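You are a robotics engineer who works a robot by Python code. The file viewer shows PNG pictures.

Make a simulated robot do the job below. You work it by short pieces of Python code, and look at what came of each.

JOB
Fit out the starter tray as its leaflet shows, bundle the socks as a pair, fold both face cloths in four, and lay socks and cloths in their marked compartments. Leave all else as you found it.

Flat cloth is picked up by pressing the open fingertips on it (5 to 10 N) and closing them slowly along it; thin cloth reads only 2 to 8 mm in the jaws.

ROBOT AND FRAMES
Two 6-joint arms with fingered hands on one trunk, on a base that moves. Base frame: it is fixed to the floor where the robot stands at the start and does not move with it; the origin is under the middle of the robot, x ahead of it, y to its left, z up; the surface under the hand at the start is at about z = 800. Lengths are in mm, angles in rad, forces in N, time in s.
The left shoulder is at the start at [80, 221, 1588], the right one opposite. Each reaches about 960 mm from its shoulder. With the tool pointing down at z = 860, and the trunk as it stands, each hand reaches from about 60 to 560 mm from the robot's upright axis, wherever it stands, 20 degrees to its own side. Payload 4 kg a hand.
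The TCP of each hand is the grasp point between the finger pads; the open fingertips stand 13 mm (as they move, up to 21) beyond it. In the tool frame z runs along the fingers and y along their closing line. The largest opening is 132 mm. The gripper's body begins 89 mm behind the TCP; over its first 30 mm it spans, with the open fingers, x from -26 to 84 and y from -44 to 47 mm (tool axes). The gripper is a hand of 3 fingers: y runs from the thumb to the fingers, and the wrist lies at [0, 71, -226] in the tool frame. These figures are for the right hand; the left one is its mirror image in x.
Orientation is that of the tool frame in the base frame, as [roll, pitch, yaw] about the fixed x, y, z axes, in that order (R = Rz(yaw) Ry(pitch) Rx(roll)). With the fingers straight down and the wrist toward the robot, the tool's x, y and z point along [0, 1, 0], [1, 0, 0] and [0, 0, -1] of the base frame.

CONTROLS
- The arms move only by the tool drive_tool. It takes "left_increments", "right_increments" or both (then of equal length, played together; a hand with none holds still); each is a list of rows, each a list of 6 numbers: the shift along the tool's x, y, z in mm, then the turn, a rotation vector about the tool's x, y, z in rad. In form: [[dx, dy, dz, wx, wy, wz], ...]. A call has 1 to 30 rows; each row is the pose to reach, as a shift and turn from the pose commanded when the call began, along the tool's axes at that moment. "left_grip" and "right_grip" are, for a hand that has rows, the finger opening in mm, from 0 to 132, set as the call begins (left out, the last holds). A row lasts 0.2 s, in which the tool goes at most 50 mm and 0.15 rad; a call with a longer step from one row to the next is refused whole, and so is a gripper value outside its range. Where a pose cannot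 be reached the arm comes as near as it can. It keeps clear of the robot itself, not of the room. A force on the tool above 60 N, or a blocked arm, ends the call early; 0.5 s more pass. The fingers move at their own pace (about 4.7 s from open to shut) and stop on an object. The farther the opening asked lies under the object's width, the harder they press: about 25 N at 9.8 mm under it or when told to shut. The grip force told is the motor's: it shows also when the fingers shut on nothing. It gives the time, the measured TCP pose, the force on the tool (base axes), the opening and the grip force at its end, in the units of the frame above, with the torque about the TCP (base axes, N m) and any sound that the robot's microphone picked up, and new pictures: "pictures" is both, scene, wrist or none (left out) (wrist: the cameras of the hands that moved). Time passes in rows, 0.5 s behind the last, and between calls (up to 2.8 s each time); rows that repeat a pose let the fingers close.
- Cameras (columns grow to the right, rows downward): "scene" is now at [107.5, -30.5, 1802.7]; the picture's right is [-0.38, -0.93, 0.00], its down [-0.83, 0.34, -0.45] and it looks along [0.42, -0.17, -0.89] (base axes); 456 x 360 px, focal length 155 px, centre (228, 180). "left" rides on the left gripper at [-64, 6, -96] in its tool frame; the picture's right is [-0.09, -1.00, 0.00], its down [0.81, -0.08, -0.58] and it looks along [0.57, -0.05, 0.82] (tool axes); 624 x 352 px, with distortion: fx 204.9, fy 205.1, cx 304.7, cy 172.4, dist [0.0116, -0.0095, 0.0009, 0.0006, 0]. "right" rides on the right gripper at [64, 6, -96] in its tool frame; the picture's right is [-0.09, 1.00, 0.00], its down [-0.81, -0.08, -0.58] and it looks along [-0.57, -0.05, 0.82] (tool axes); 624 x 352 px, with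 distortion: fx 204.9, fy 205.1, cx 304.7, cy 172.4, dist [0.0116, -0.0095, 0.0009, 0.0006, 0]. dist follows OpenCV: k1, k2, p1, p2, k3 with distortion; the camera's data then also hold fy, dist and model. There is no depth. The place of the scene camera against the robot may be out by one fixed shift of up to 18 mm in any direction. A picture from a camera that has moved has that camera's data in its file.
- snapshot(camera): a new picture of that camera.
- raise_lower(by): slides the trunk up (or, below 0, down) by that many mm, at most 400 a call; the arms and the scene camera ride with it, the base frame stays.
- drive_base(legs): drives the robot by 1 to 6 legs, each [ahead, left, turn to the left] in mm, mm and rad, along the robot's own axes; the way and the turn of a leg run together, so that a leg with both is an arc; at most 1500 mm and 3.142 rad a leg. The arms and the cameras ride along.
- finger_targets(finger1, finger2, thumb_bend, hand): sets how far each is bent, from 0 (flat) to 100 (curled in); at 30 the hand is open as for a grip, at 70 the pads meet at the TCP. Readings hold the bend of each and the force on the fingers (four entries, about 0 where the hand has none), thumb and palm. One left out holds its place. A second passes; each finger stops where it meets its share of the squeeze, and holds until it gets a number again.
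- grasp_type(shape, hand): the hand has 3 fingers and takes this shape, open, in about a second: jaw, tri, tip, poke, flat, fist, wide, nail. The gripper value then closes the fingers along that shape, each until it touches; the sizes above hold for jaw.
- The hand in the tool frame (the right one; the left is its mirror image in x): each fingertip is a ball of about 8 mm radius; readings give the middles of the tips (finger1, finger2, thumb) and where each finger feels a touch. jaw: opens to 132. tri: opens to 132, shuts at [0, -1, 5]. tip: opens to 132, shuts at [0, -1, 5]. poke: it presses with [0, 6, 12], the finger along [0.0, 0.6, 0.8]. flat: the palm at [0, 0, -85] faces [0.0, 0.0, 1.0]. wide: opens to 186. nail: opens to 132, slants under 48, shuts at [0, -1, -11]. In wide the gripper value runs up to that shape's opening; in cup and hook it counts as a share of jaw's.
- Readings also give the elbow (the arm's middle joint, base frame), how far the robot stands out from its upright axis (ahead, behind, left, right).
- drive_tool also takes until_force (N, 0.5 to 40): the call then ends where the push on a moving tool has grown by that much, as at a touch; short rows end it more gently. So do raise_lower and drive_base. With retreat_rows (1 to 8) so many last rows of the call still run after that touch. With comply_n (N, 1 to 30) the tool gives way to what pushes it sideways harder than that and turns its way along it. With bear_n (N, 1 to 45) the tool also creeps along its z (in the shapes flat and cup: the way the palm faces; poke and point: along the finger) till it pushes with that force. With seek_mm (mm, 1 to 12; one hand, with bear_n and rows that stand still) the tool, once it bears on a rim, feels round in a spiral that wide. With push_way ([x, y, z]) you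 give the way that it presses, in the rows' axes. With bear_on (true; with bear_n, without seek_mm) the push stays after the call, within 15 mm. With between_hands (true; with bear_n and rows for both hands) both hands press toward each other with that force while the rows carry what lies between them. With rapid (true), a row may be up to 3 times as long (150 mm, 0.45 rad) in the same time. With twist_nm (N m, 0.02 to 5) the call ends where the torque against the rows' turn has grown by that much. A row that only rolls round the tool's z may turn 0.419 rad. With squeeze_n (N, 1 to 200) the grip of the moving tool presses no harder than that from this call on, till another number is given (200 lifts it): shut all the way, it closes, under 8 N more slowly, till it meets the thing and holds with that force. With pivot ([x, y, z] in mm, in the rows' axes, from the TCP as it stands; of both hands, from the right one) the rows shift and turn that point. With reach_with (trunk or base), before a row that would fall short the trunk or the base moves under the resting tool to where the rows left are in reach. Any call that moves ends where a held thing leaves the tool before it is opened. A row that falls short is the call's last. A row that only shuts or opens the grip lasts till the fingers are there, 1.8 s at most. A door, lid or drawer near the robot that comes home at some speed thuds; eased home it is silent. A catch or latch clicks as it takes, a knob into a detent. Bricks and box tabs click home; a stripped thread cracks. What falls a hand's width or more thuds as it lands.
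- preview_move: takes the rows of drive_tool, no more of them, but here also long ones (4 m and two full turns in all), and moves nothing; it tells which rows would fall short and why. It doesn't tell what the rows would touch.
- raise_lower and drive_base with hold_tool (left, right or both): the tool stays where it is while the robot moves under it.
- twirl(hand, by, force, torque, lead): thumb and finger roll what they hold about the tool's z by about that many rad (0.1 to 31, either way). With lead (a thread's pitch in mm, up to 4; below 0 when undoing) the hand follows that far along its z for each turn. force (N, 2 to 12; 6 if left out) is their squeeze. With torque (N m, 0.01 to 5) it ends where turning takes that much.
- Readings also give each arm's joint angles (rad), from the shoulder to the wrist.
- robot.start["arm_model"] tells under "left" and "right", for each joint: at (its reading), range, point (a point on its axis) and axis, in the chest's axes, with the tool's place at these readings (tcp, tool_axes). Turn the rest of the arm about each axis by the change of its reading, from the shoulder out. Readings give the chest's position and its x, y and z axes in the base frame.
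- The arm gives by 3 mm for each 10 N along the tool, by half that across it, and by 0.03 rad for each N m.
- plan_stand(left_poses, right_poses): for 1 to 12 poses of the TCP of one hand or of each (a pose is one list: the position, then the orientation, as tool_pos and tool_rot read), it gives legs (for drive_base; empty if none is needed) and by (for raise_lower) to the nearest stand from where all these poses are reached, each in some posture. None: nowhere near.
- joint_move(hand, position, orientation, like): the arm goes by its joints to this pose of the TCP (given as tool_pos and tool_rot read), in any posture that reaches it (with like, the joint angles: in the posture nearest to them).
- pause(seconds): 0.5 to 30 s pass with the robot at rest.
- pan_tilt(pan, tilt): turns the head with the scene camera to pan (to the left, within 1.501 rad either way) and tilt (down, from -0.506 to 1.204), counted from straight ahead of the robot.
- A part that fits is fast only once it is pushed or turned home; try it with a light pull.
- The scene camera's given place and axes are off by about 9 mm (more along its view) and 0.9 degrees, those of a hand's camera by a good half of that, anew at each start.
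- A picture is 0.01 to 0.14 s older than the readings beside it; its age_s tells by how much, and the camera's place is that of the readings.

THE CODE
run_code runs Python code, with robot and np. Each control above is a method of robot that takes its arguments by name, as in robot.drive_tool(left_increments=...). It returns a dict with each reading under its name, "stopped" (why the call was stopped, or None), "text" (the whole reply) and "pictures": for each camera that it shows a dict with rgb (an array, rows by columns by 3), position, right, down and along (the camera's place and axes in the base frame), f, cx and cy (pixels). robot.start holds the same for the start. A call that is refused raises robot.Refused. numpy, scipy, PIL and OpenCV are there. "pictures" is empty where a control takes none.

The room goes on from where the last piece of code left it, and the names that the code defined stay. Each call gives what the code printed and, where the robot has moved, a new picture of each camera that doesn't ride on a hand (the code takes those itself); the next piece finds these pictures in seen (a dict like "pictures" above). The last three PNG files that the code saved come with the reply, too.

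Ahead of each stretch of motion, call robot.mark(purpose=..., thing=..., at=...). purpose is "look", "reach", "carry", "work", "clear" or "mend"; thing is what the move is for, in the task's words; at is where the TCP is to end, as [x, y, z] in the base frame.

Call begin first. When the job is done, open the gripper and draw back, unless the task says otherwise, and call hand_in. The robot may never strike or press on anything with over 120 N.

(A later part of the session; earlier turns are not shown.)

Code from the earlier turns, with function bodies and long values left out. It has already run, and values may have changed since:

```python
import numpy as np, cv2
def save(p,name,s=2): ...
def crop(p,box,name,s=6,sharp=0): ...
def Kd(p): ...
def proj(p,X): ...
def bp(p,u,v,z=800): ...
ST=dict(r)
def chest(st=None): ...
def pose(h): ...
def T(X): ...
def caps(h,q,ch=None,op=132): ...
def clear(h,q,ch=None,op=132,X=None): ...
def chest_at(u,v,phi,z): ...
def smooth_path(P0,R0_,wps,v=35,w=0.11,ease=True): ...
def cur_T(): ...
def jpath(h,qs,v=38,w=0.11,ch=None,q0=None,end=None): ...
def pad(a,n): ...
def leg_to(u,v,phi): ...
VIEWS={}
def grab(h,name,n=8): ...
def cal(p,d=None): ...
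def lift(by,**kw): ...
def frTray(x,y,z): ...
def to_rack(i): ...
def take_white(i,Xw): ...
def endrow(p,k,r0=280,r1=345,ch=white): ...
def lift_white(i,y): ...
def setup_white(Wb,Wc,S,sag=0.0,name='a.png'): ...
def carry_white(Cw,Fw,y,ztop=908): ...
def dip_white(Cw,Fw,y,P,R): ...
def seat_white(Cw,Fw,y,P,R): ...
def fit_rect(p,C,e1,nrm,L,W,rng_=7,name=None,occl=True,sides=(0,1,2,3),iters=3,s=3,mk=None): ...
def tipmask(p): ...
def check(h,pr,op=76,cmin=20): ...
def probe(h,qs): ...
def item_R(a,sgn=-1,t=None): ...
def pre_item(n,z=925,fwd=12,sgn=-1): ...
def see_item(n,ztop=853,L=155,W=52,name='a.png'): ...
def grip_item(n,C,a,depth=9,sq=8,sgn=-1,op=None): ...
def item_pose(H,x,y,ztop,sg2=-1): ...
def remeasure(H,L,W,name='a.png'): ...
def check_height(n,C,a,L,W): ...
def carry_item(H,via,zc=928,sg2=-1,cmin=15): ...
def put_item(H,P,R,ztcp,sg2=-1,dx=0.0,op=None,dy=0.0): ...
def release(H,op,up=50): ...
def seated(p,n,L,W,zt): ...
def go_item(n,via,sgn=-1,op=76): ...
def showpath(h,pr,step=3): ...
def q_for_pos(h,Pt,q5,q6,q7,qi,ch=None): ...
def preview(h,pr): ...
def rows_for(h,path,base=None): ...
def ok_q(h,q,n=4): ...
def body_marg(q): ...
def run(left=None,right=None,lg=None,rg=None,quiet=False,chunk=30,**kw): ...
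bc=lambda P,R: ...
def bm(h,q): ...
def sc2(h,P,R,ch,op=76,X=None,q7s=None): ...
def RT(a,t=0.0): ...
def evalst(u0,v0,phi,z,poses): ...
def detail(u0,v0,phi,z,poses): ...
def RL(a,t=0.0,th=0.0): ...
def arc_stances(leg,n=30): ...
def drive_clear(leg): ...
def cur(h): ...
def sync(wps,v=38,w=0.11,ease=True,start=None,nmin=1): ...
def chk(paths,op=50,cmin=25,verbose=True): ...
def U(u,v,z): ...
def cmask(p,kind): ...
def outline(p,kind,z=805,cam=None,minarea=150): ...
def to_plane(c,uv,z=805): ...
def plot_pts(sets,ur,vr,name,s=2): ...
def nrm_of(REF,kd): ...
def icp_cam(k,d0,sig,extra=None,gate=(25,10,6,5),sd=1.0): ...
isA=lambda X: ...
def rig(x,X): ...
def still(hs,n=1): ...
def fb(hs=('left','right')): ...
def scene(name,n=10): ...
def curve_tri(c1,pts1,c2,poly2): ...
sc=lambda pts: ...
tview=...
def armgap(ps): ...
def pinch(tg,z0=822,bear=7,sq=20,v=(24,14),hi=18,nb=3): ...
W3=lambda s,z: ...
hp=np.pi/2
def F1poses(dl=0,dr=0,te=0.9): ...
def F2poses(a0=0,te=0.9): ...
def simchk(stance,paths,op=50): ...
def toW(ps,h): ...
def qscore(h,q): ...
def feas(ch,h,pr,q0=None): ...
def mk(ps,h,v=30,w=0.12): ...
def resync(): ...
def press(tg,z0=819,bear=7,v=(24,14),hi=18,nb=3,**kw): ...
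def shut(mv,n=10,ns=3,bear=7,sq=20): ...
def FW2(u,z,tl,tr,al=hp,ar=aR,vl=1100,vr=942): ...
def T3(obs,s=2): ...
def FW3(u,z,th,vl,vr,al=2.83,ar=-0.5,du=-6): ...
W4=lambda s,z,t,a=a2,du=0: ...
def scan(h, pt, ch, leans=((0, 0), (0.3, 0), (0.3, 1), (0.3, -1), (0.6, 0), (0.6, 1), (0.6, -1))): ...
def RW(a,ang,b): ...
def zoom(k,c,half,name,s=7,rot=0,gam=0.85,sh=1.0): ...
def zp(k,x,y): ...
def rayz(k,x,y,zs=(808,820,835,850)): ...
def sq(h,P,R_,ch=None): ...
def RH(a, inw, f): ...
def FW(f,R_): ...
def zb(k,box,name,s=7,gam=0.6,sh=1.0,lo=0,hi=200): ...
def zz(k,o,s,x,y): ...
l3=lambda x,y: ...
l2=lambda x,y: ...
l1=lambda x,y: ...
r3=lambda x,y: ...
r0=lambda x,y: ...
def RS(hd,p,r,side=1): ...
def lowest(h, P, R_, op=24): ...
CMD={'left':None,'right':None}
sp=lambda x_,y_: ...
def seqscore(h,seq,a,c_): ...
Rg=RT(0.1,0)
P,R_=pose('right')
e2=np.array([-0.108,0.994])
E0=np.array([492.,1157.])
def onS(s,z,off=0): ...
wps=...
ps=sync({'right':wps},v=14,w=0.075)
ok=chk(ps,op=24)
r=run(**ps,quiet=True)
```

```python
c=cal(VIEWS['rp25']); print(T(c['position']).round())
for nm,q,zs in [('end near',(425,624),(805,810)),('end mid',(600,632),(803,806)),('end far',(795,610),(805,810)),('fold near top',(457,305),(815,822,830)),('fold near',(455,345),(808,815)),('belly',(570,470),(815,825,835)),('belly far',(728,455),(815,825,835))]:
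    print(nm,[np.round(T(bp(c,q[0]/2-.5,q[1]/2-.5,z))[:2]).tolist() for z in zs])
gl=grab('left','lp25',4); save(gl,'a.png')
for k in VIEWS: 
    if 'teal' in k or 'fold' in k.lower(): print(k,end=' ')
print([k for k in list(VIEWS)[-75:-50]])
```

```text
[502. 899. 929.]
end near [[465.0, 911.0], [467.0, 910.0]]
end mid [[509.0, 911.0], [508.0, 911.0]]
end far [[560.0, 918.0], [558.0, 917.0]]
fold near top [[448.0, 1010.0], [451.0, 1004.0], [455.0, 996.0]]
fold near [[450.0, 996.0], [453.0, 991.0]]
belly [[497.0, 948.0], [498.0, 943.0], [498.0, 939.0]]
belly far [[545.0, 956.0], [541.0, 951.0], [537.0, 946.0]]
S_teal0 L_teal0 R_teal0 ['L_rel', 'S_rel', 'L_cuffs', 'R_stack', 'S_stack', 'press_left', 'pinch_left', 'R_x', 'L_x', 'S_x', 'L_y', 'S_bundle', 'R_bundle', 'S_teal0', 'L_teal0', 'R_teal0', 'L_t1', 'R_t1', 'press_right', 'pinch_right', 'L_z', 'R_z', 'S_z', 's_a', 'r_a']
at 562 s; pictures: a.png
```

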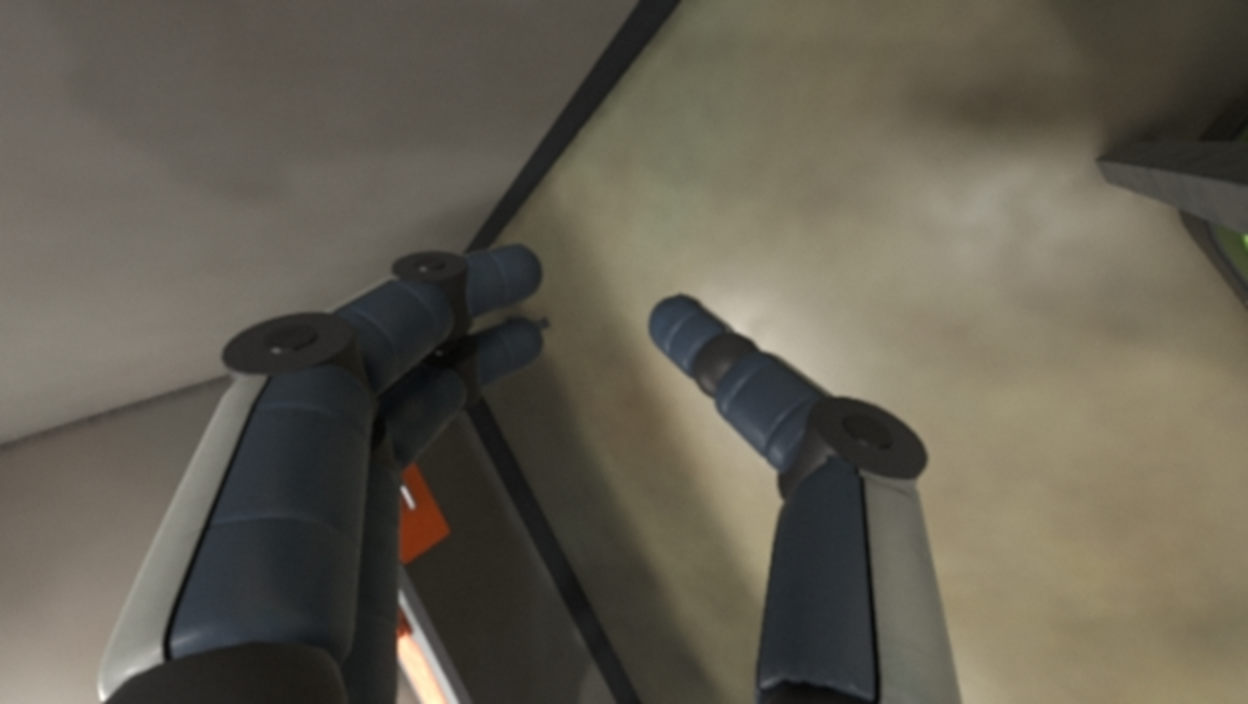

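```python
wps=[(U(497,998,868),FW(0.2,RT(0.05,1.2))),(U(490,1022,872),FW(0.2,RT(0.04,1.12))),(U(488,1008,856),FW(0.19,RT(0.03,1.25))),(U(489,996,849),FW(0.18,RT(0.03,1.32)))]
ps=sync({'right':wps},v=10,w=0.06)
assert chk(ps,op=24)
robot.mark(purpose='work',thing='purple face cloth (second fold)',at=list(wps[-1][0]))
r=run(**ps,quiet=True); fb(('right',)); print(r['stopped'],r['time'])
grab('right','rp26',3); save(VIEWS['rp26'],'b.png')
p=scene('s_a',6)
tview(['s_a'],(400,620),(860,1100),'c.png',s=4,z=815)
```

```text
right 11 rows {'clear': 351.81, 'marg': 0.06, 'jump': 0.1} end q [-0.05  0.25  0.    0.94  1.07 -1.9  -0.52]
   body 1.01 q6min -1.95 q4min 0.92
  right T [488.  995.  848.9] w 20.7 gf 19.9 F [-1.2, -3.8, 2.1] ff [0.1, 0.0, 0.0, 0.1, 0.0, 0.0] tips [[12.0, 24.8, 4.8], [-12.2, 23.1, 3.4], [0.3, -4.3, 0.0]]
None 565.0
at 565 s; pictures: scene, b.png, c.png
```

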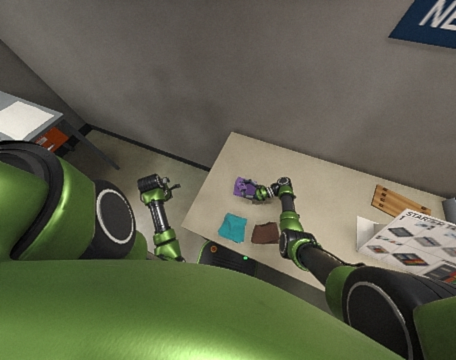

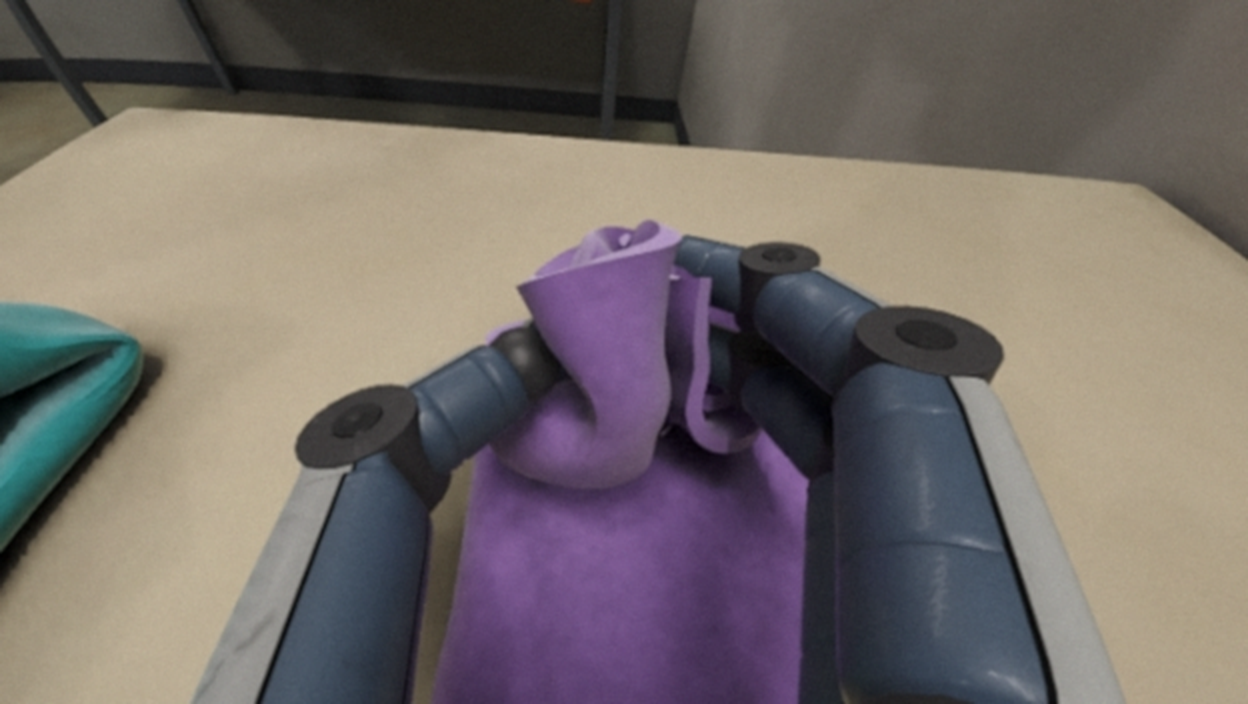

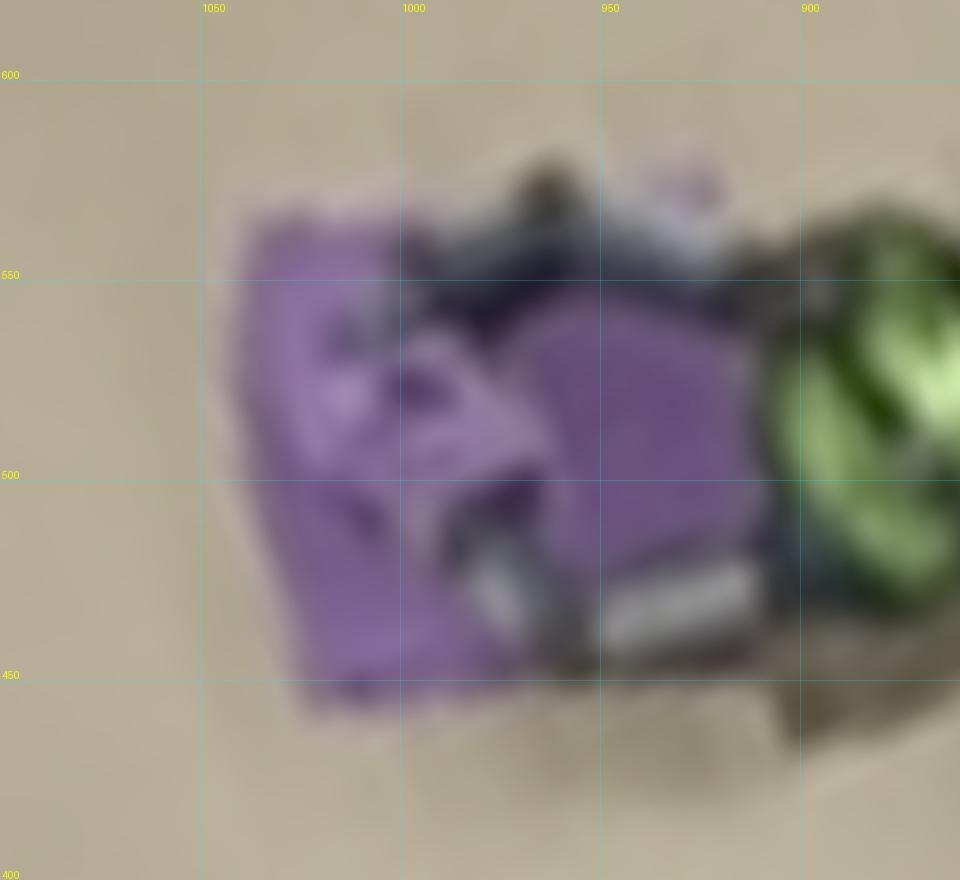

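```python
wps=[(U(490,986,848),FW(0.18,RT(0.03,1.44))),(U(495,972,847),FW(0.16,RT(0.03,1.45))),(U(507,968,848),FW(0.16,RT(0.03,1.45)))]
ps=sync({'right':wps},v=[3.5,2.6,1.3],w=0.045)
print(len(ps['right']),lowest('right',*wps[-1],132))
assert chk(ps,op=100)
robot.mark(purpose='clear',thing='purple face cloth',at=list(wps[-1][0]))
r=run(**ps,rg=132,quiet=True); fb(('right',)); print(r['stopped'],r['time'])
grab('right','rp27',3); save(VIEWS['rp27'],'b.png')
p=scene('s_a',6)
tview(['s_a'],(400,620),(860,1100),'c.png',s=4,z=818)
```

```text
20 821
right 20 rows {'clear': 337.28, 'marg': 0.07, 'jump': 0.07} end q [ 0.04  0.42  0.    0.57  1.04 -1.93 -0.79]
   body 1.08 q6min -1.94 q4min 0.57
  right T [506.3 967.2 847.6] w 131.8 gf 0.0 F [-1.3, -5.4, 1.4] ff [0.1, 0.1, 0.0, 0.0, 0.0, 0.0] tips [[12.4, 73.9, 4.8], [-11.8, 74.0, 5.5], [0.1, -75.8, 4.1]]
None 569.2
at 569 s; pictures: scene, b.png, c.png
```

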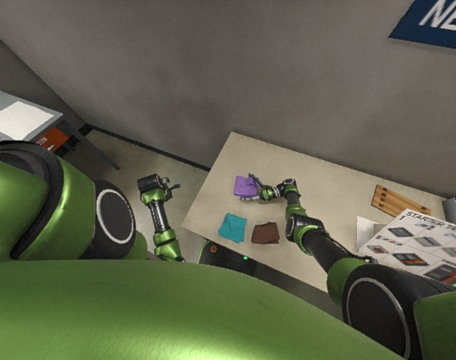

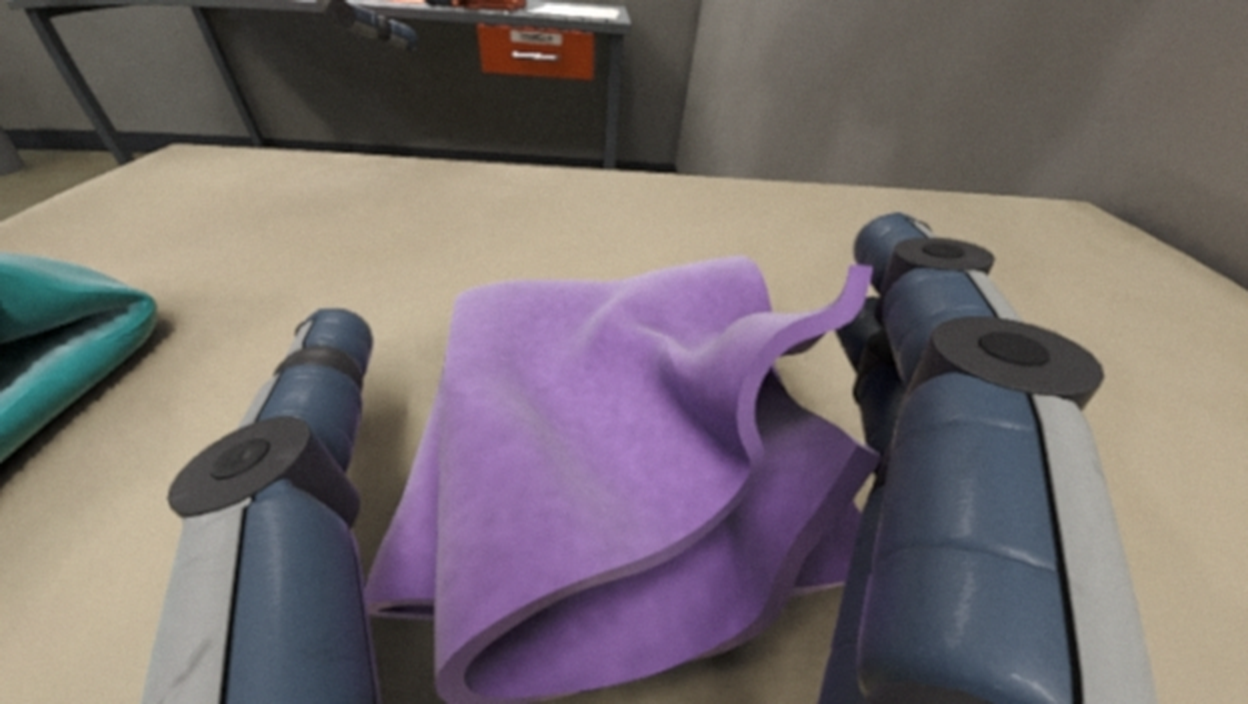

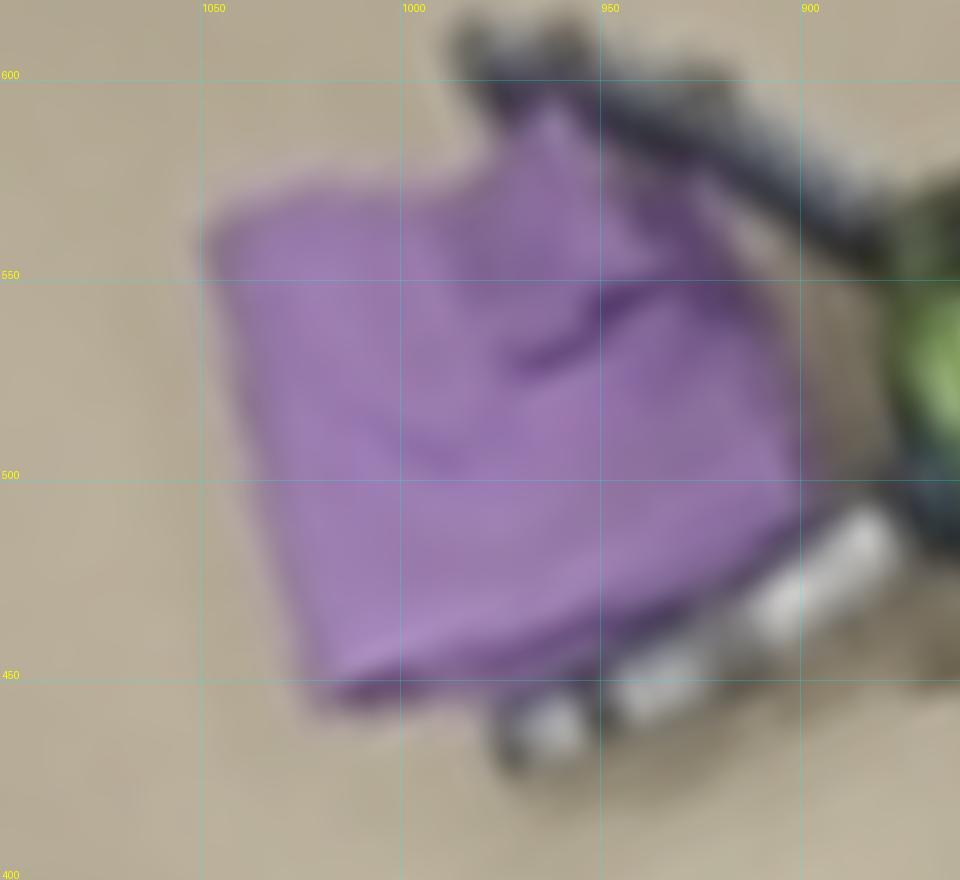

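```python
wps=[(U(516,958,849),FW(0.18,RT(0.0,1.42))),(U(522,935,858),FW(0.22,RT(-0.08,1.36))),(U(520,915,900),FW(0.4,RT(-0.2,1.1)))]
ps=sync({'right':wps},v=[6,9,18],w=0.08)
assert chk(ps,op=132)
robot.mark(purpose='clear',thing='purple face cloth',at=list(wps[-1][0]))
r=run(**ps,quiet=True); fb(('right',)); print(r['stopped'],r['time'])
grab('right','rp28',6); save(VIEWS['rp28'],'b.png')
p=scene('s_a',8)
tview(['s_a','rp28'],(410,630),(860,1080),'c.png',s=3.5,z=818)
```

```text
right 11 rows {'clear': 300.68, 'marg': 0.07, 'jump': 0.15} end q [ 0.13 -0.    0.    1.53  0.99 -1.85 -0.31]
   body 0.73 q6min -1.94 q4min 0.59
  right T [520.1 913.5 899.5] w 131.8 gf 0.0 F [0.3, -3.3, 1.2] ff [0.0, 0.0, 0.0, 0.0, 0.0, 0.0] tips [[12.4, 73.9, 4.8], [-11.8, 74.0, 5.5], [0.1, -75.8, 4.1]]
None 572.0
at 572 s; pictures: scene, b.png, c.png
```

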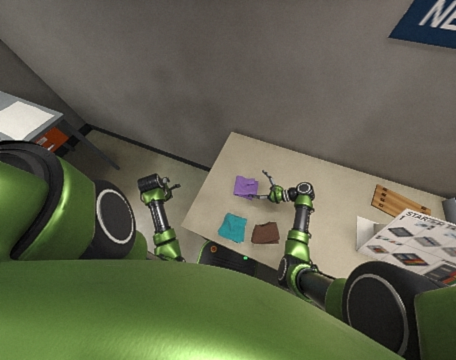

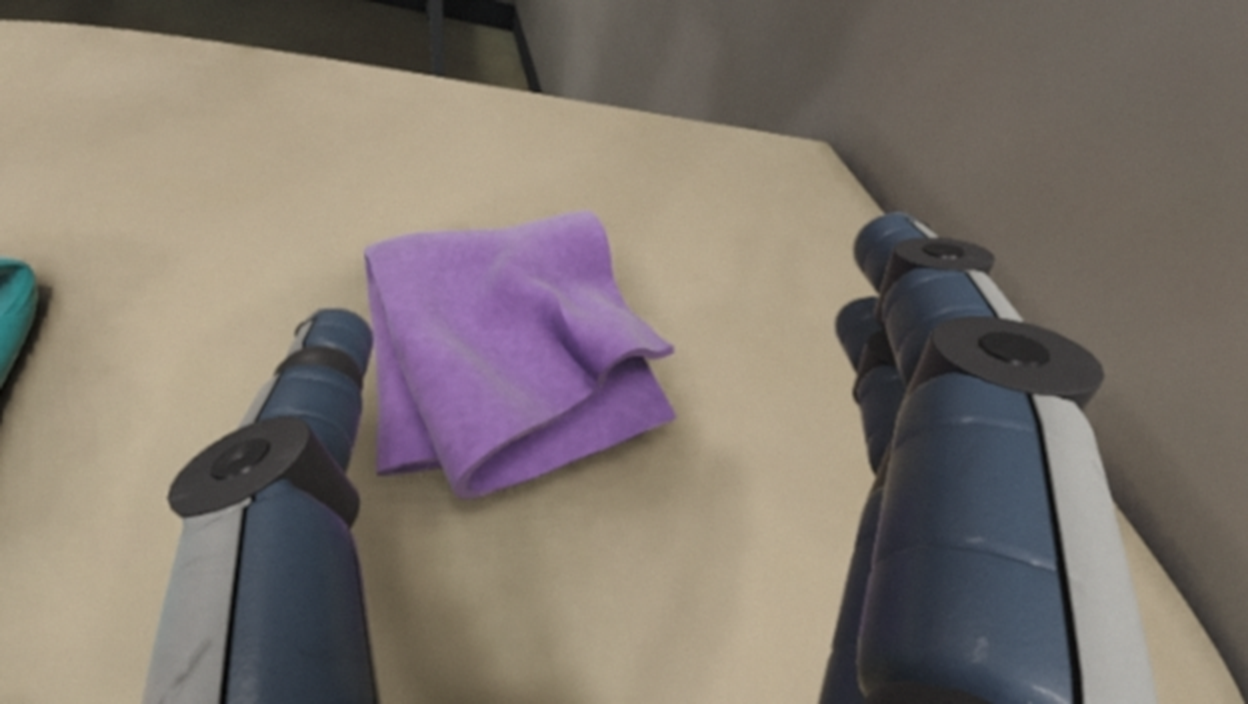

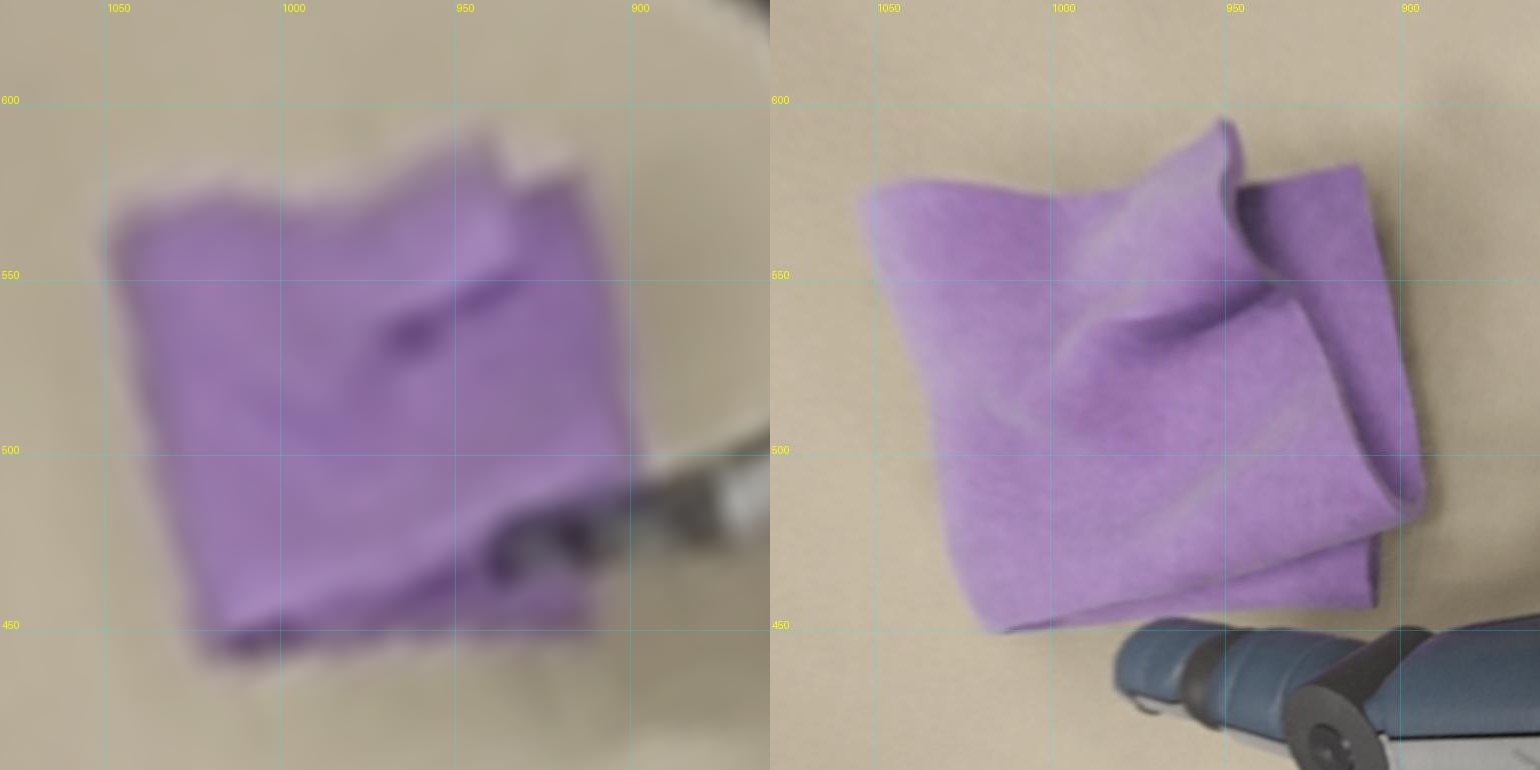

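```python
print([np.round(T(frTray(x,y,807))[:2]).tolist() for x,y in((2,-1),(181,-1),(181,193),(2,193),(-181,-1),(-181,193))])
def layposes(a,f,th=0): 
    R_=FW(f,RW(a,th,-hp))
    return [('right',(794,-350,975),R_),('right',(794,-260,925),R_),('right',(794,-175,832),R_)]
for a in (-hp,hp):
  for f in (0,0.15,0.3):
    res=[]
    for u0,v0,ph in [(23,-251,0.41),(2,-190,0.62),(30,-190,0.3),(30,-190,0.1),(45,-190,0.45),(45,-150,0.5),(45,-130,0.7),(60,-190,0.45)]:
        for z in (1330,1380,1420,1460):
            s,c_,det=evalst(u0,v0,ph,z,layposes(a,f)); res.append((round(float(s),1),round(float(c_)),u0,v0,ph,z))
    print(round(a,1),f,sorted(res,reverse=True)[:6])
```

```text
[[705.0, -307.0], [884.0, -307.0], [883.0, -113.0], [704.0, -113.0], [522.0, -308.0], [521.0, -114.0]]
-1.6 0 [(1.3, 151, 60, -190, 0.45, 1460), (1.3, 132, 45, -150, 0.5, 1460), (1.2, 135, 2, -190, 0.62, 1420), (1.1, 146, 45, -190, 0.45, 1420), (0.9, 168, 23, -251, 0.41, 1380), (0.9, 146, 60, -190, 0.45, 1420)]
-1.6 0.15 [(2.0, 145, 60, -190, 0.45, 1460), (1.8, 161, 23, -251, 0.41, 1380), (1.8, 148, 30, -190, 0.3, 1380), (1.8, 130, 45, -150, 0.5, 1460), (1.7, 145, 45, -190, 0.45, 1460), (1.7, 144, 45, -190, 0.45, 1420)]
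-1.6 0.3 [(2.4, 162, 23, -251, 0.41, 1380), (2.4, 148, 30, -190, 0.3, 1380), (2.4, 145, 60, -190, 0.45, 1460), (2.4, 144, 45, -190, 0.45, 1420), (2.4, 128, 45, -150, 0.5, 1460), (2.3, 133, 2, -190, 0.62, 1420)]
1.6 0 [(1.6, 28, 45, -130, 0.7, 1460), (1.6, 20, 45, -130, 0.7, 1420), (1.1, 46, 45, -150, 0.5, 1420), (0.9, 22, 45, -130, 0.7, 1380), (0.8, 48, 2, -190, 0.62, 1380), (0.8, 39, 45, -150, 0.5, 1380)]
1.6 0.15 [(2.2, 21, 45, -130, 0.7, 1420), (2.2, 20, 45, -130, 0.7, 1460), (1.9, 35, 45, -150, 0.5, 1420), (1.5, 37, 2, -190, 0.62, 1380), (1.5, 23, 45, -130, 0.7, 1380), (1.4, 50, 60, -190, 0.45, 1420)]
1.6 0.3 [(3.0, 17, 45, -130, 0.7, 1420), (2.6, 16, 45, -130, 0.7, 1460), (2.4, 32, 45, -150, 0.5, 1420), (2.3, 20, 45, -130, 0.7, 1380), (2.2, 34, 2, -190, 0.62, 1380), (2.1, 45, 60, -190, 0.45, 1420)]
at 572 s; pictures: none, as the robot has not moved
```

```python
o_,Rb=cur_T()
qL=q_for_pos('left',o_+Rb@np.array([270,385,0])+[0,0,1433-440],0.06,-1.74,-0.02,ST['left_joint angles']); print(qL.round(2),round(bm('left',qL),2))
qL=q_for_pos('left',o_+Rb@np.array([285,420,0])+[0,0,1433-440],0.06,-1.6,-0.02,ST['left_joint angles']); print(qL.round(2),round(bm('left',qL),2))
for x,y,dz,q6 in [(300,430,440,-1.8),(260,450,440,-1.9),(320,400,450,-1.8),(230,480,430,-1.9),(200,500,420,-1.9)]:
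    q=q_for_pos('left',o_+Rb@np.array([x,y,0])+[0,0,1433-dz],0.06,q6,-0.02,ST['left_joint angles']); print(x,y,dz,q.round(2),round(bm('left',q),2))
Rg=RW(-1.36,0.25,-1.36)
print(sq('right',(510,1022,860),Rg),sq('right',(510,1022,820),Rg),sq('right',(510,1000,960),FW(0.12,RW(-1.45,0.0,0))))
```

```text
[ 0.78 -0.68  0.    2.58  0.06 -1.74 -0.02] -0.29
[ 0.82 -0.64  0.    2.52  0.06 -1.6  -0.02] -0.24
300 430 440 [ 0.81 -0.51  0.    2.49  0.06 -1.8  -0.02] -0.12
260 450 440 [ 0.96 -0.5   0.    2.51  0.06 -1.9  -0.02] -0.05
320 400 450 [ 0.7  -0.52  0.    2.48  0.06 -1.8  -0.02] -0.13
230 480 430 [ 1.1  -0.48  0.    2.52  0.06 -1.9  -0.02] 0.02
200 500 420 [ 1.21 -0.47  0.    2.54  0.06 -1.9  -0.02] 0.14
(np.float64(3.4), [-0.54, 0.31, 0.0, 1.39, 0.4, -1.49, 2.06]) (np.float64(3.0), [-0.54, 0.31, 0.0, 1.27, 0.4, -1.38, 2.01]) (np.float64(3.6), [-0.43, 0.18, 0.0, 1.83, 0.56, -1.58, 2.11])
at 572 s; pictures: none, as the robot has not moved
```

```python
qL=np.array([1.2,-0.34,0,2.2,0.06,-1.8,-0.02])
print([ (np.round(T(b)).tolist(),r_) for a,b,r_ in caps('left',qL,chest(),30)][-4:],round(bm('left',qL),2))
pl=jpath('left',[qL],v=30)
pr=smooth_path(*cur('right'),[(U(516,965,905),RW(-0.75,0.3,0.6)),(U(510,1022,872),Rg)],v=20,w=0.11)
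n=max(len(pl),len(pr)); ps={'left':pad(pl,n),'right':pad(pr,n)}
ok=chk(ps,op=100); print([lowest('right',*p_,o_) for p_,o_ in zip(pr,np.maximum(42,132-5.6*np.arange(len(pr))))])
assert ok
robot.mark(purpose='reach',thing='purple face cloth (folded)',at=list(U(510,1022,820)))
r=run(**ps,rg=44,quiet=True); fb(('left','right')); print(r['stopped'],r['time'])
grab('right','rp29',6); save(VIEWS['rp29'],'b.png')
tview(['rp29'],(410,630),(870,1090),'c.png',s=4.5,z=818)
```

```text
[([133.0, 1395.0, 1003.0], 45), ([202.0, 1384.0, 1008.0], 24), ([150.0, 1459.0, 998.0], 22), ([137.0, 1395.0, 936.0], 14)] 0.26
left 19 rows {'clear': 773.51, 'marg': 0.21, 'jump': 0.08} end q [ 1.2  -0.34  0.    2.2   0.06 -1.8  -0.02]
   body 0.04 q6min -1.8 q4min 2.12
right 19 rows {'clear': 308.0, 'marg': 0.16, 'jump': 0.15} end q [-0.54  0.31  0.    1.42  0.4  -1.52  2.07]
   body 0.75 q6min -1.84 q4min 1.42
[865, 870, 874, 878, 881, 883, 886, 887, 889, 889, 890, 890, 887, 883, 878, 871, 864, 856, 853]
  left T [ 158.1 1473.   918. ] w 30.0 gf 0.1 F [-1.5, 1.1, -1.7] ff [0.0, 0.0, 0.1, 0.0, 0.0, 0.0] tips [[-12.0, 23.1, 5.0], [11.8, 23.4, 4.5], [0.2, -24.6, 4.5]]
  right T [ 509.3 1020.4  871.5] w 43.7 gf 0.1 F [0.4, -0.1, 0.2] ff [0.0, 0.1, 0.0, 0.0, 0.0, 0.0] tips [[12.3, 30.1, 5.2], [-12.0, 30.1, 4.8], [1.0, -31.1, 3.9]]
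None 577.2
at 577 s; pictures: scene, b.png, c.png
```

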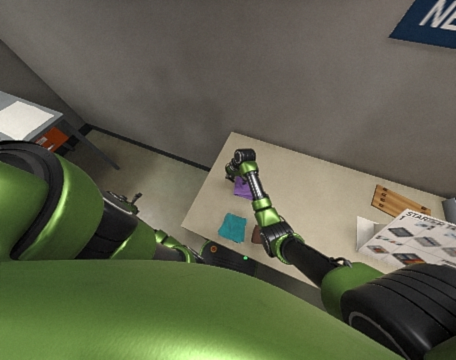

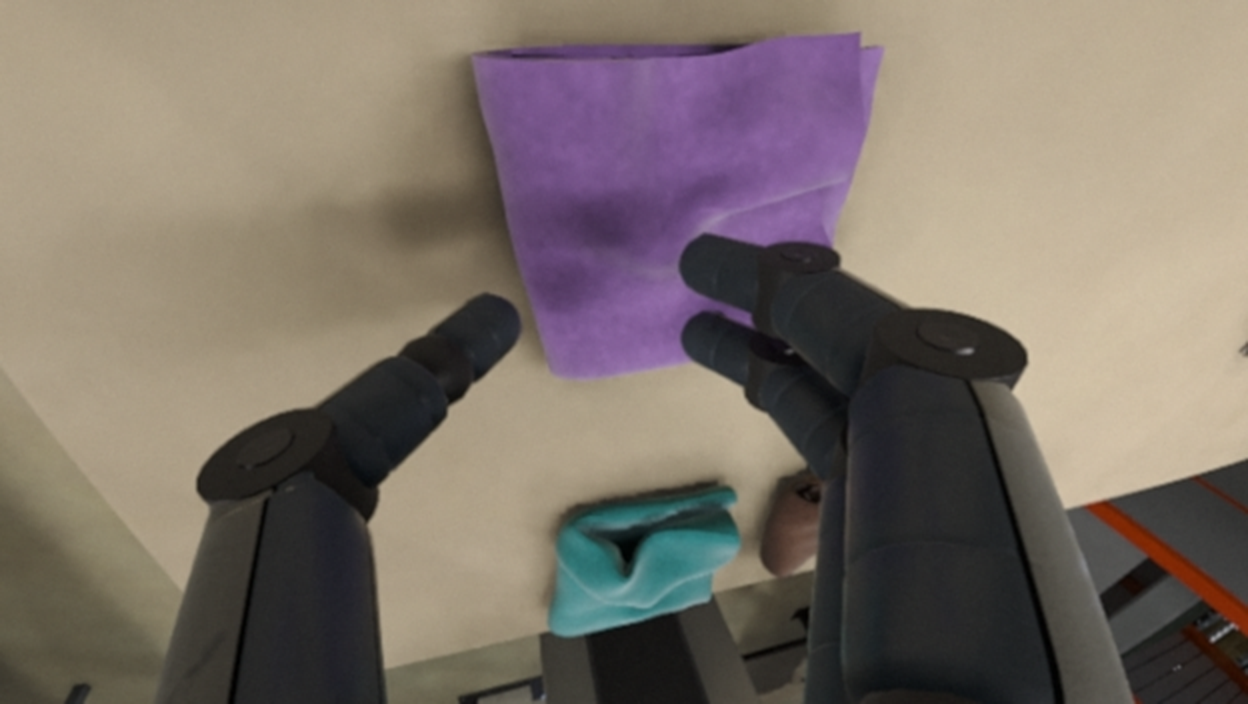

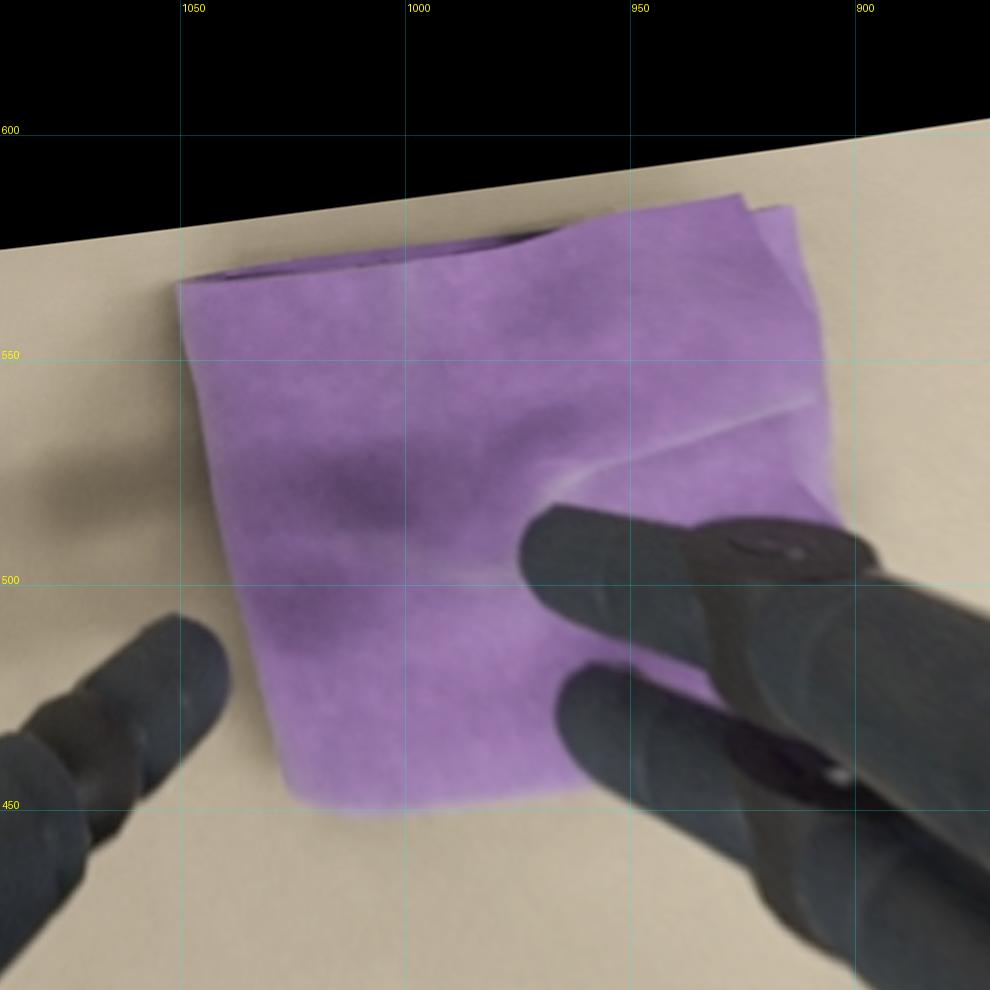

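```python
ps=sync({'right':[(U(513,1026,845),Rg),(U(513.4,1025,823),Rg)]},v=[16,9]); assert chk(ps,op=44,verbose=False)
r=run(**ps,quiet=True); fb(('right',))
r=run(**still(('right',),3),bear_n=5,quiet=True); fb(('right',))
P,R_=pose('right'); print([np.round(T(P+R_@np.array(t)),1).tolist() for t in ST['right_fingertips']])
grab('right','rp30',3); zb('rp30',(170,20,470,250),'b.png',4,gam=0.7)
```

```text
right T [ 513.3 1023.9  822.5] w 43.7 gf 0.0 F [0.3, 0.8, 0.6] ff [0.0, 0.1, 0.0, 0.1, 0.1, 0.0] tips [[12.3, 30.1, 5.2], [-12.0, 30.1, 4.8], [1.0, -31.1, 3.9]]
  right T [ 513.  1023.8  821.8] w 43.7 gf 0.2 F [0.6, 1.7, 3.5] ff [0.1, 0.0, 0.0, 0.0, 2.5, 0.0] tips [[12.3, 30.1, 5.2], [-12.0, 30.1, 4.8], [1.0, -31.1, 3.9]]
[[531.5, 996.6, 824.1], [507.7, 991.6, 824.5], [507.9, 1052.6, 810.4]]
at 580 s; pictures: scene, b.png
```

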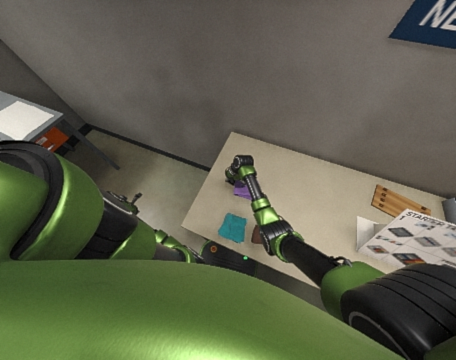

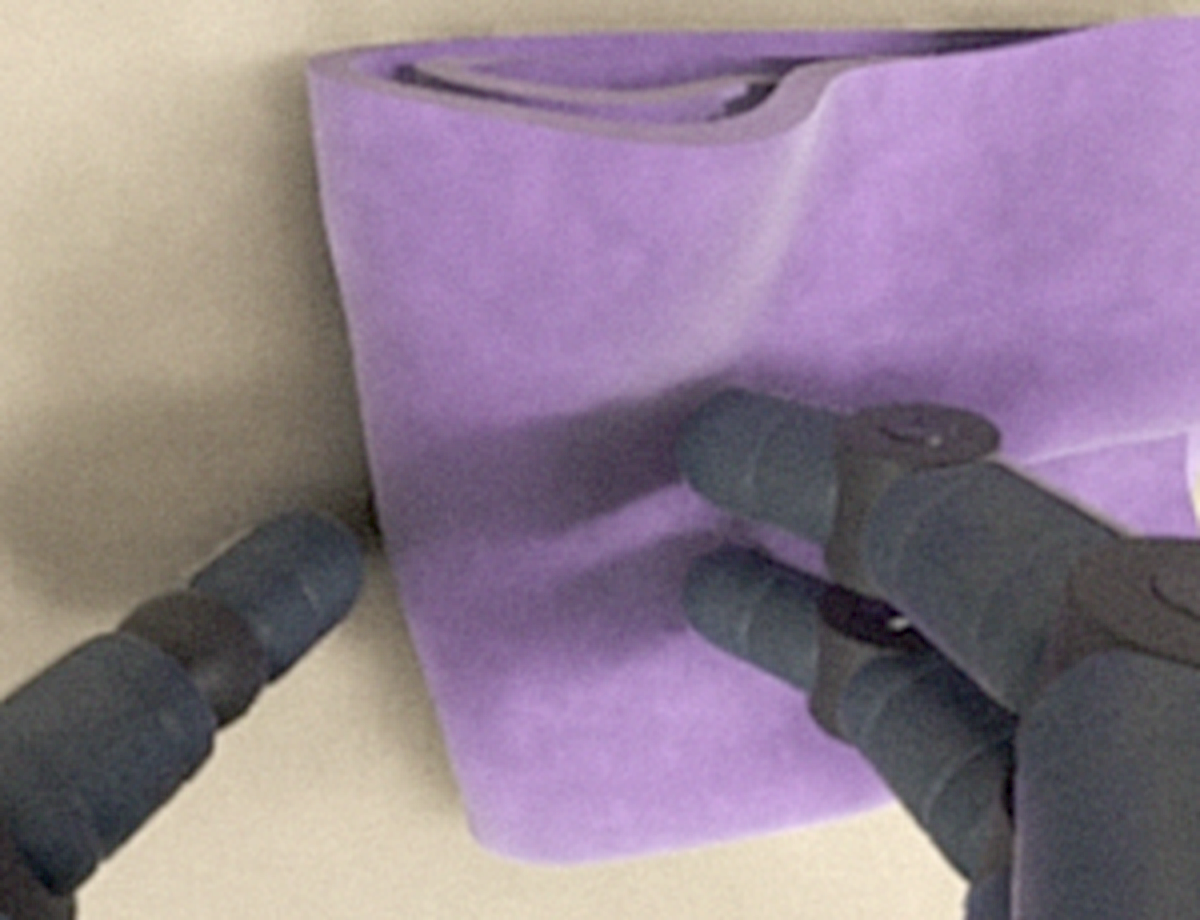

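```python
shut({'right':(2.6,-12.7)},n=5,ns=3,bear=5)
zb('pinch_right',(170,20,470,250),'b.png',4,gam=0.7)
```

```text
right T [ 516.5 1009.7  821.8] w 6.2 gf 19.8 F [1.3, -1.7, 6.1] ff [0.1, 0.1, 0.0, 0.1, 0.0, 0.1] tips [[11.7, 12.6, 5.7], [-12.7, 12.6, 4.9], [-0.2, -9.2, 3.8]]
t 581.9 None
at 582 s; pictures: scene, b.png
```

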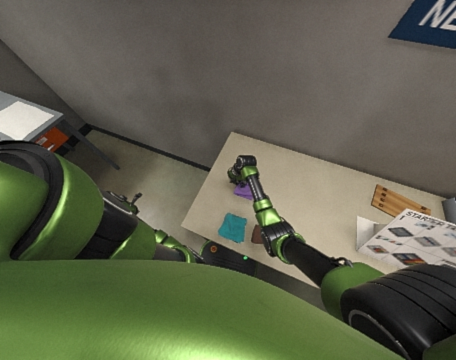

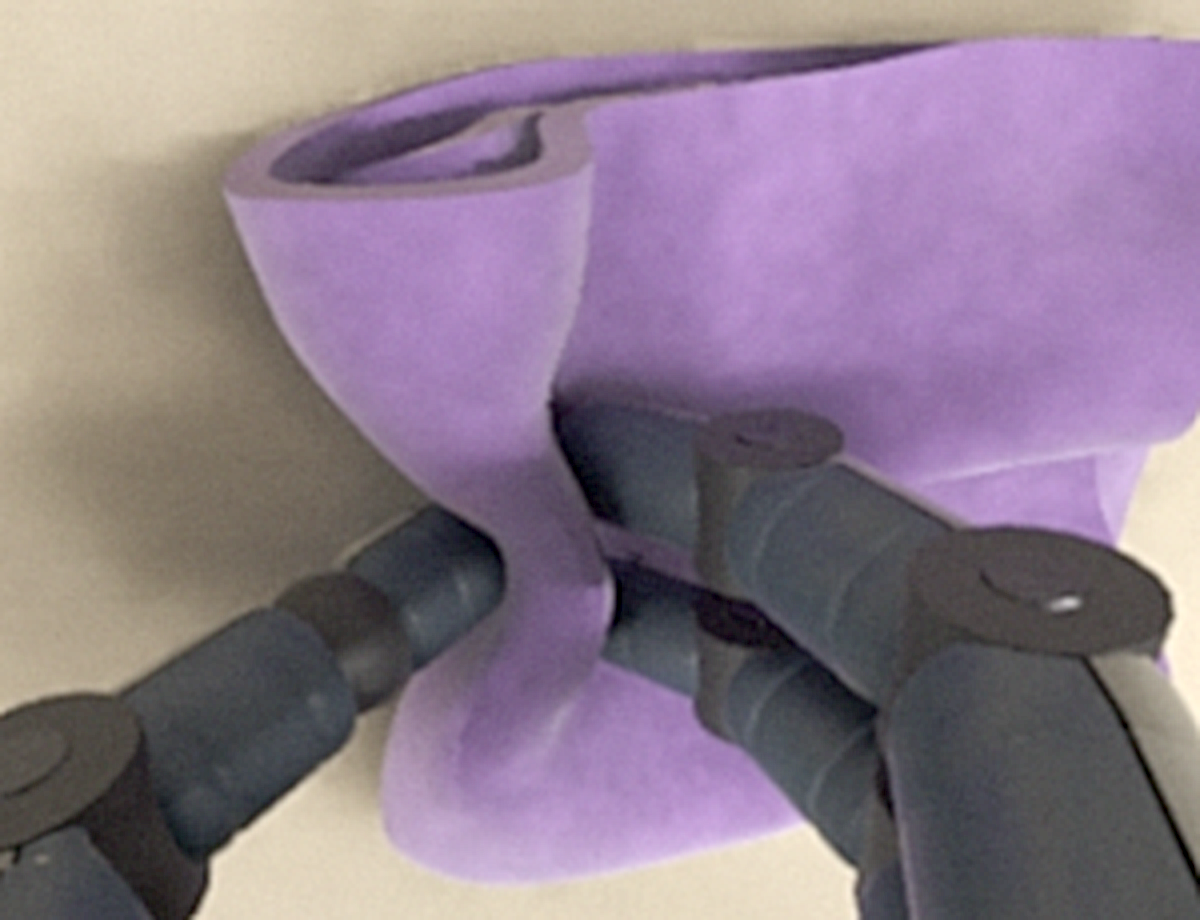

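```python
stT=(40,-190,0.42)
res=[]
for x in (230,260,290):
  for y in (-60,-140,-220):
    for z in (965,990):
      for a in (-1.3,-1.6,-1.9):
        for f in (0,0.15,0.3):
          P=o_+Rb@np.array([x,y,0])+[0,0,z]; R_=FW(f,RT(a+0.148)); s,q=sc2('right',P,R_,chest())
          if q is None or s<0.6: continue
          leg=leg_to(35,-190,0.2); cl=min(clear('right',q,chest_at(u,v,ph,1433),20).min() for u,v,ph in arc_stances(leg))
          res.append((round(float(s),1),round(float(cl)),x,y,z,a,f))
print(sorted([r_ for r_ in res if r_[1]>45],reverse=True)[:25])
for st_ in [(40,-190,0.42),(35,-190,0.3),(40,-190,0.2),(45,-170,0.3),(50,-180,0.4)]:
    print(st_,[evalst(*st_,1433,layposes(-hp,f))[2] for f in(0,0.1)])
```

```text
[(1.8, 120, 290, -60, 965, -1.6, 0), (1.6, 123, 290, -60, 965, -1.3, 0.15), (1.5, 148, 260, -60, 965, -1.3, 0), (1.4, 121, 290, -60, 965, -1.9, 0), (1.2, 146, 260, -60, 965, -1.6, 0), (1.2, 132, 290, -60, 990, -1.6, 0), (1.2, 127, 290, -60, 965, -1.6, 0.15), (1.2, 122, 290, -60, 965, -1.3, 0), (1.2, 109, 290, -140, 965, -1.6, 0), (1.1, 174, 230, -60, 965, -1.3, 0), (1.1, 123, 290, -60, 965, -1.3, 0.3), (1.0, 160, 260, -60, 990, -1.3, 0), (1.0, 148, 260, -60, 965, -1.3, 0.15), (1.0, 135, 290, -60, 990, -1.3, 0.15), (1.0, 132, 290, -60, 965, -1.9, 0.15), (1.0, 110, 290, -140, 965, -1.9, 0), (0.9, 147, 260, -60, 965, -1.9, 0), (0.9, 133, 290, -60, 990, -1.9, 0), (0.9, 127, 290, -60, 965, -1.6, 0.3), (0.8, 134, 260, -140, 965, -1.6, 0), (0.8, 131, 290, -60, 965, -1.9, 0.3), (0.8, 116, 290, -140, 965, -1.6, 0.15), (0.7, 171, 230, -60, 965, -1.6, 0), (0.7, 153, 260, -60, 965, -1.6, 0.15), (0.7, 139, 290, -60, 990, -1.6, 0.15)]
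(40, -190, 0.42) [[(np.float64(1.5), 261), (np.float64(2.4), 204), (np.float64(1.0), 150)], [(np.float64(1.8), 259), (np.float64(2.8), 203), (np.float64(1.6), 147)]]
(35, -190, 0.3) [[(np.float64(2.1), 273), (np.float64(1.9), 215)], [(np.float64(2.4), 270), (np.float64(2.4), 212), (np.float64(0.6), 154)]]
(40, -190, 0.2) [[(np.float64(2.1), 281), (np.float64(1.5), 223)], [(np.float64(2.5), 277), (np.float64(2.1), 219)]]
(45, -170, 0.3) [[(np.float64(1.8), 263), (np.float64(2.2), 205)], [(np.float64(2.1), 261), (np.float64(2.5), 203), (np.float64(1.2), 147)]]
(50, -180, 0.4) [[(np.float64(1.4), 257), (np.float64(2.6), 201), (np.float64(1.3), 147)], [(np.float64(1.7), 255), (np.float64(2.9), 200), (np.float64(1.8), 145)]]
at 582 s; pictures: none, as the robot has not moved
```

```python
Rtr=RT(-1.45)
wps=[(U(519,998,858),RW(-1.36,0.2,-1.36)),(U(522,975,912),RW(-1.38,0.1,-1.38)),(U(490,955,962),RT(-1.42)),(U(312,889,972),Rtr)]
ps=sync({'right':wps},v=[13,18,22,28],w=0.08)
assert chk(ps,op=10)
robot.mark(purpose='carry',thing='purple face cloth (folded)',at=list(U(794,-175,832)))
r=run(**ps,quiet=True); fb(('right',)); print(r['stopped'],r['time'])
grab('right','rp31',2); save(VIEWS['rp31'],'b.png')
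p=scene('s_a',2); x=np.ravel(proj(cal(p),U(312,889,920))).astype(int)
crop(p,(x[0]-45,x[1]-40,x[0]+45,x[1]+40),'c.png',11,0.8)
leg=leg_to(45,-185,0.42); print(leg,drive_clear(leg))
```

```text
right 17 rows {'clear': 435.86, 'marg': 0.15, 'jump': 0.1} end q [-0.42 -0.35  0.    2.41  0.62 -1.69  2.22]
   body 0.5 q6min -1.76 q4min 1.31
  right T [311.5 888.9 972.8] w 5.5 gf 20.4 F [0.2, -0.1, -0.5] ff [0.0, 0.1, 0.0, 0.0, 0.0, 0.1] tips [[12.3, 11.0, 5.1], [-12.1, 12.1, 4.8], [0.4, -9.9, 4.0]]
None 586.1
[-283.67545404802354, -1057.1750204442983, 0.272] ({'left': 361, 'right': 130}, 'max u', 45)
at 588 s; pictures: scene, b.png, c.png
```

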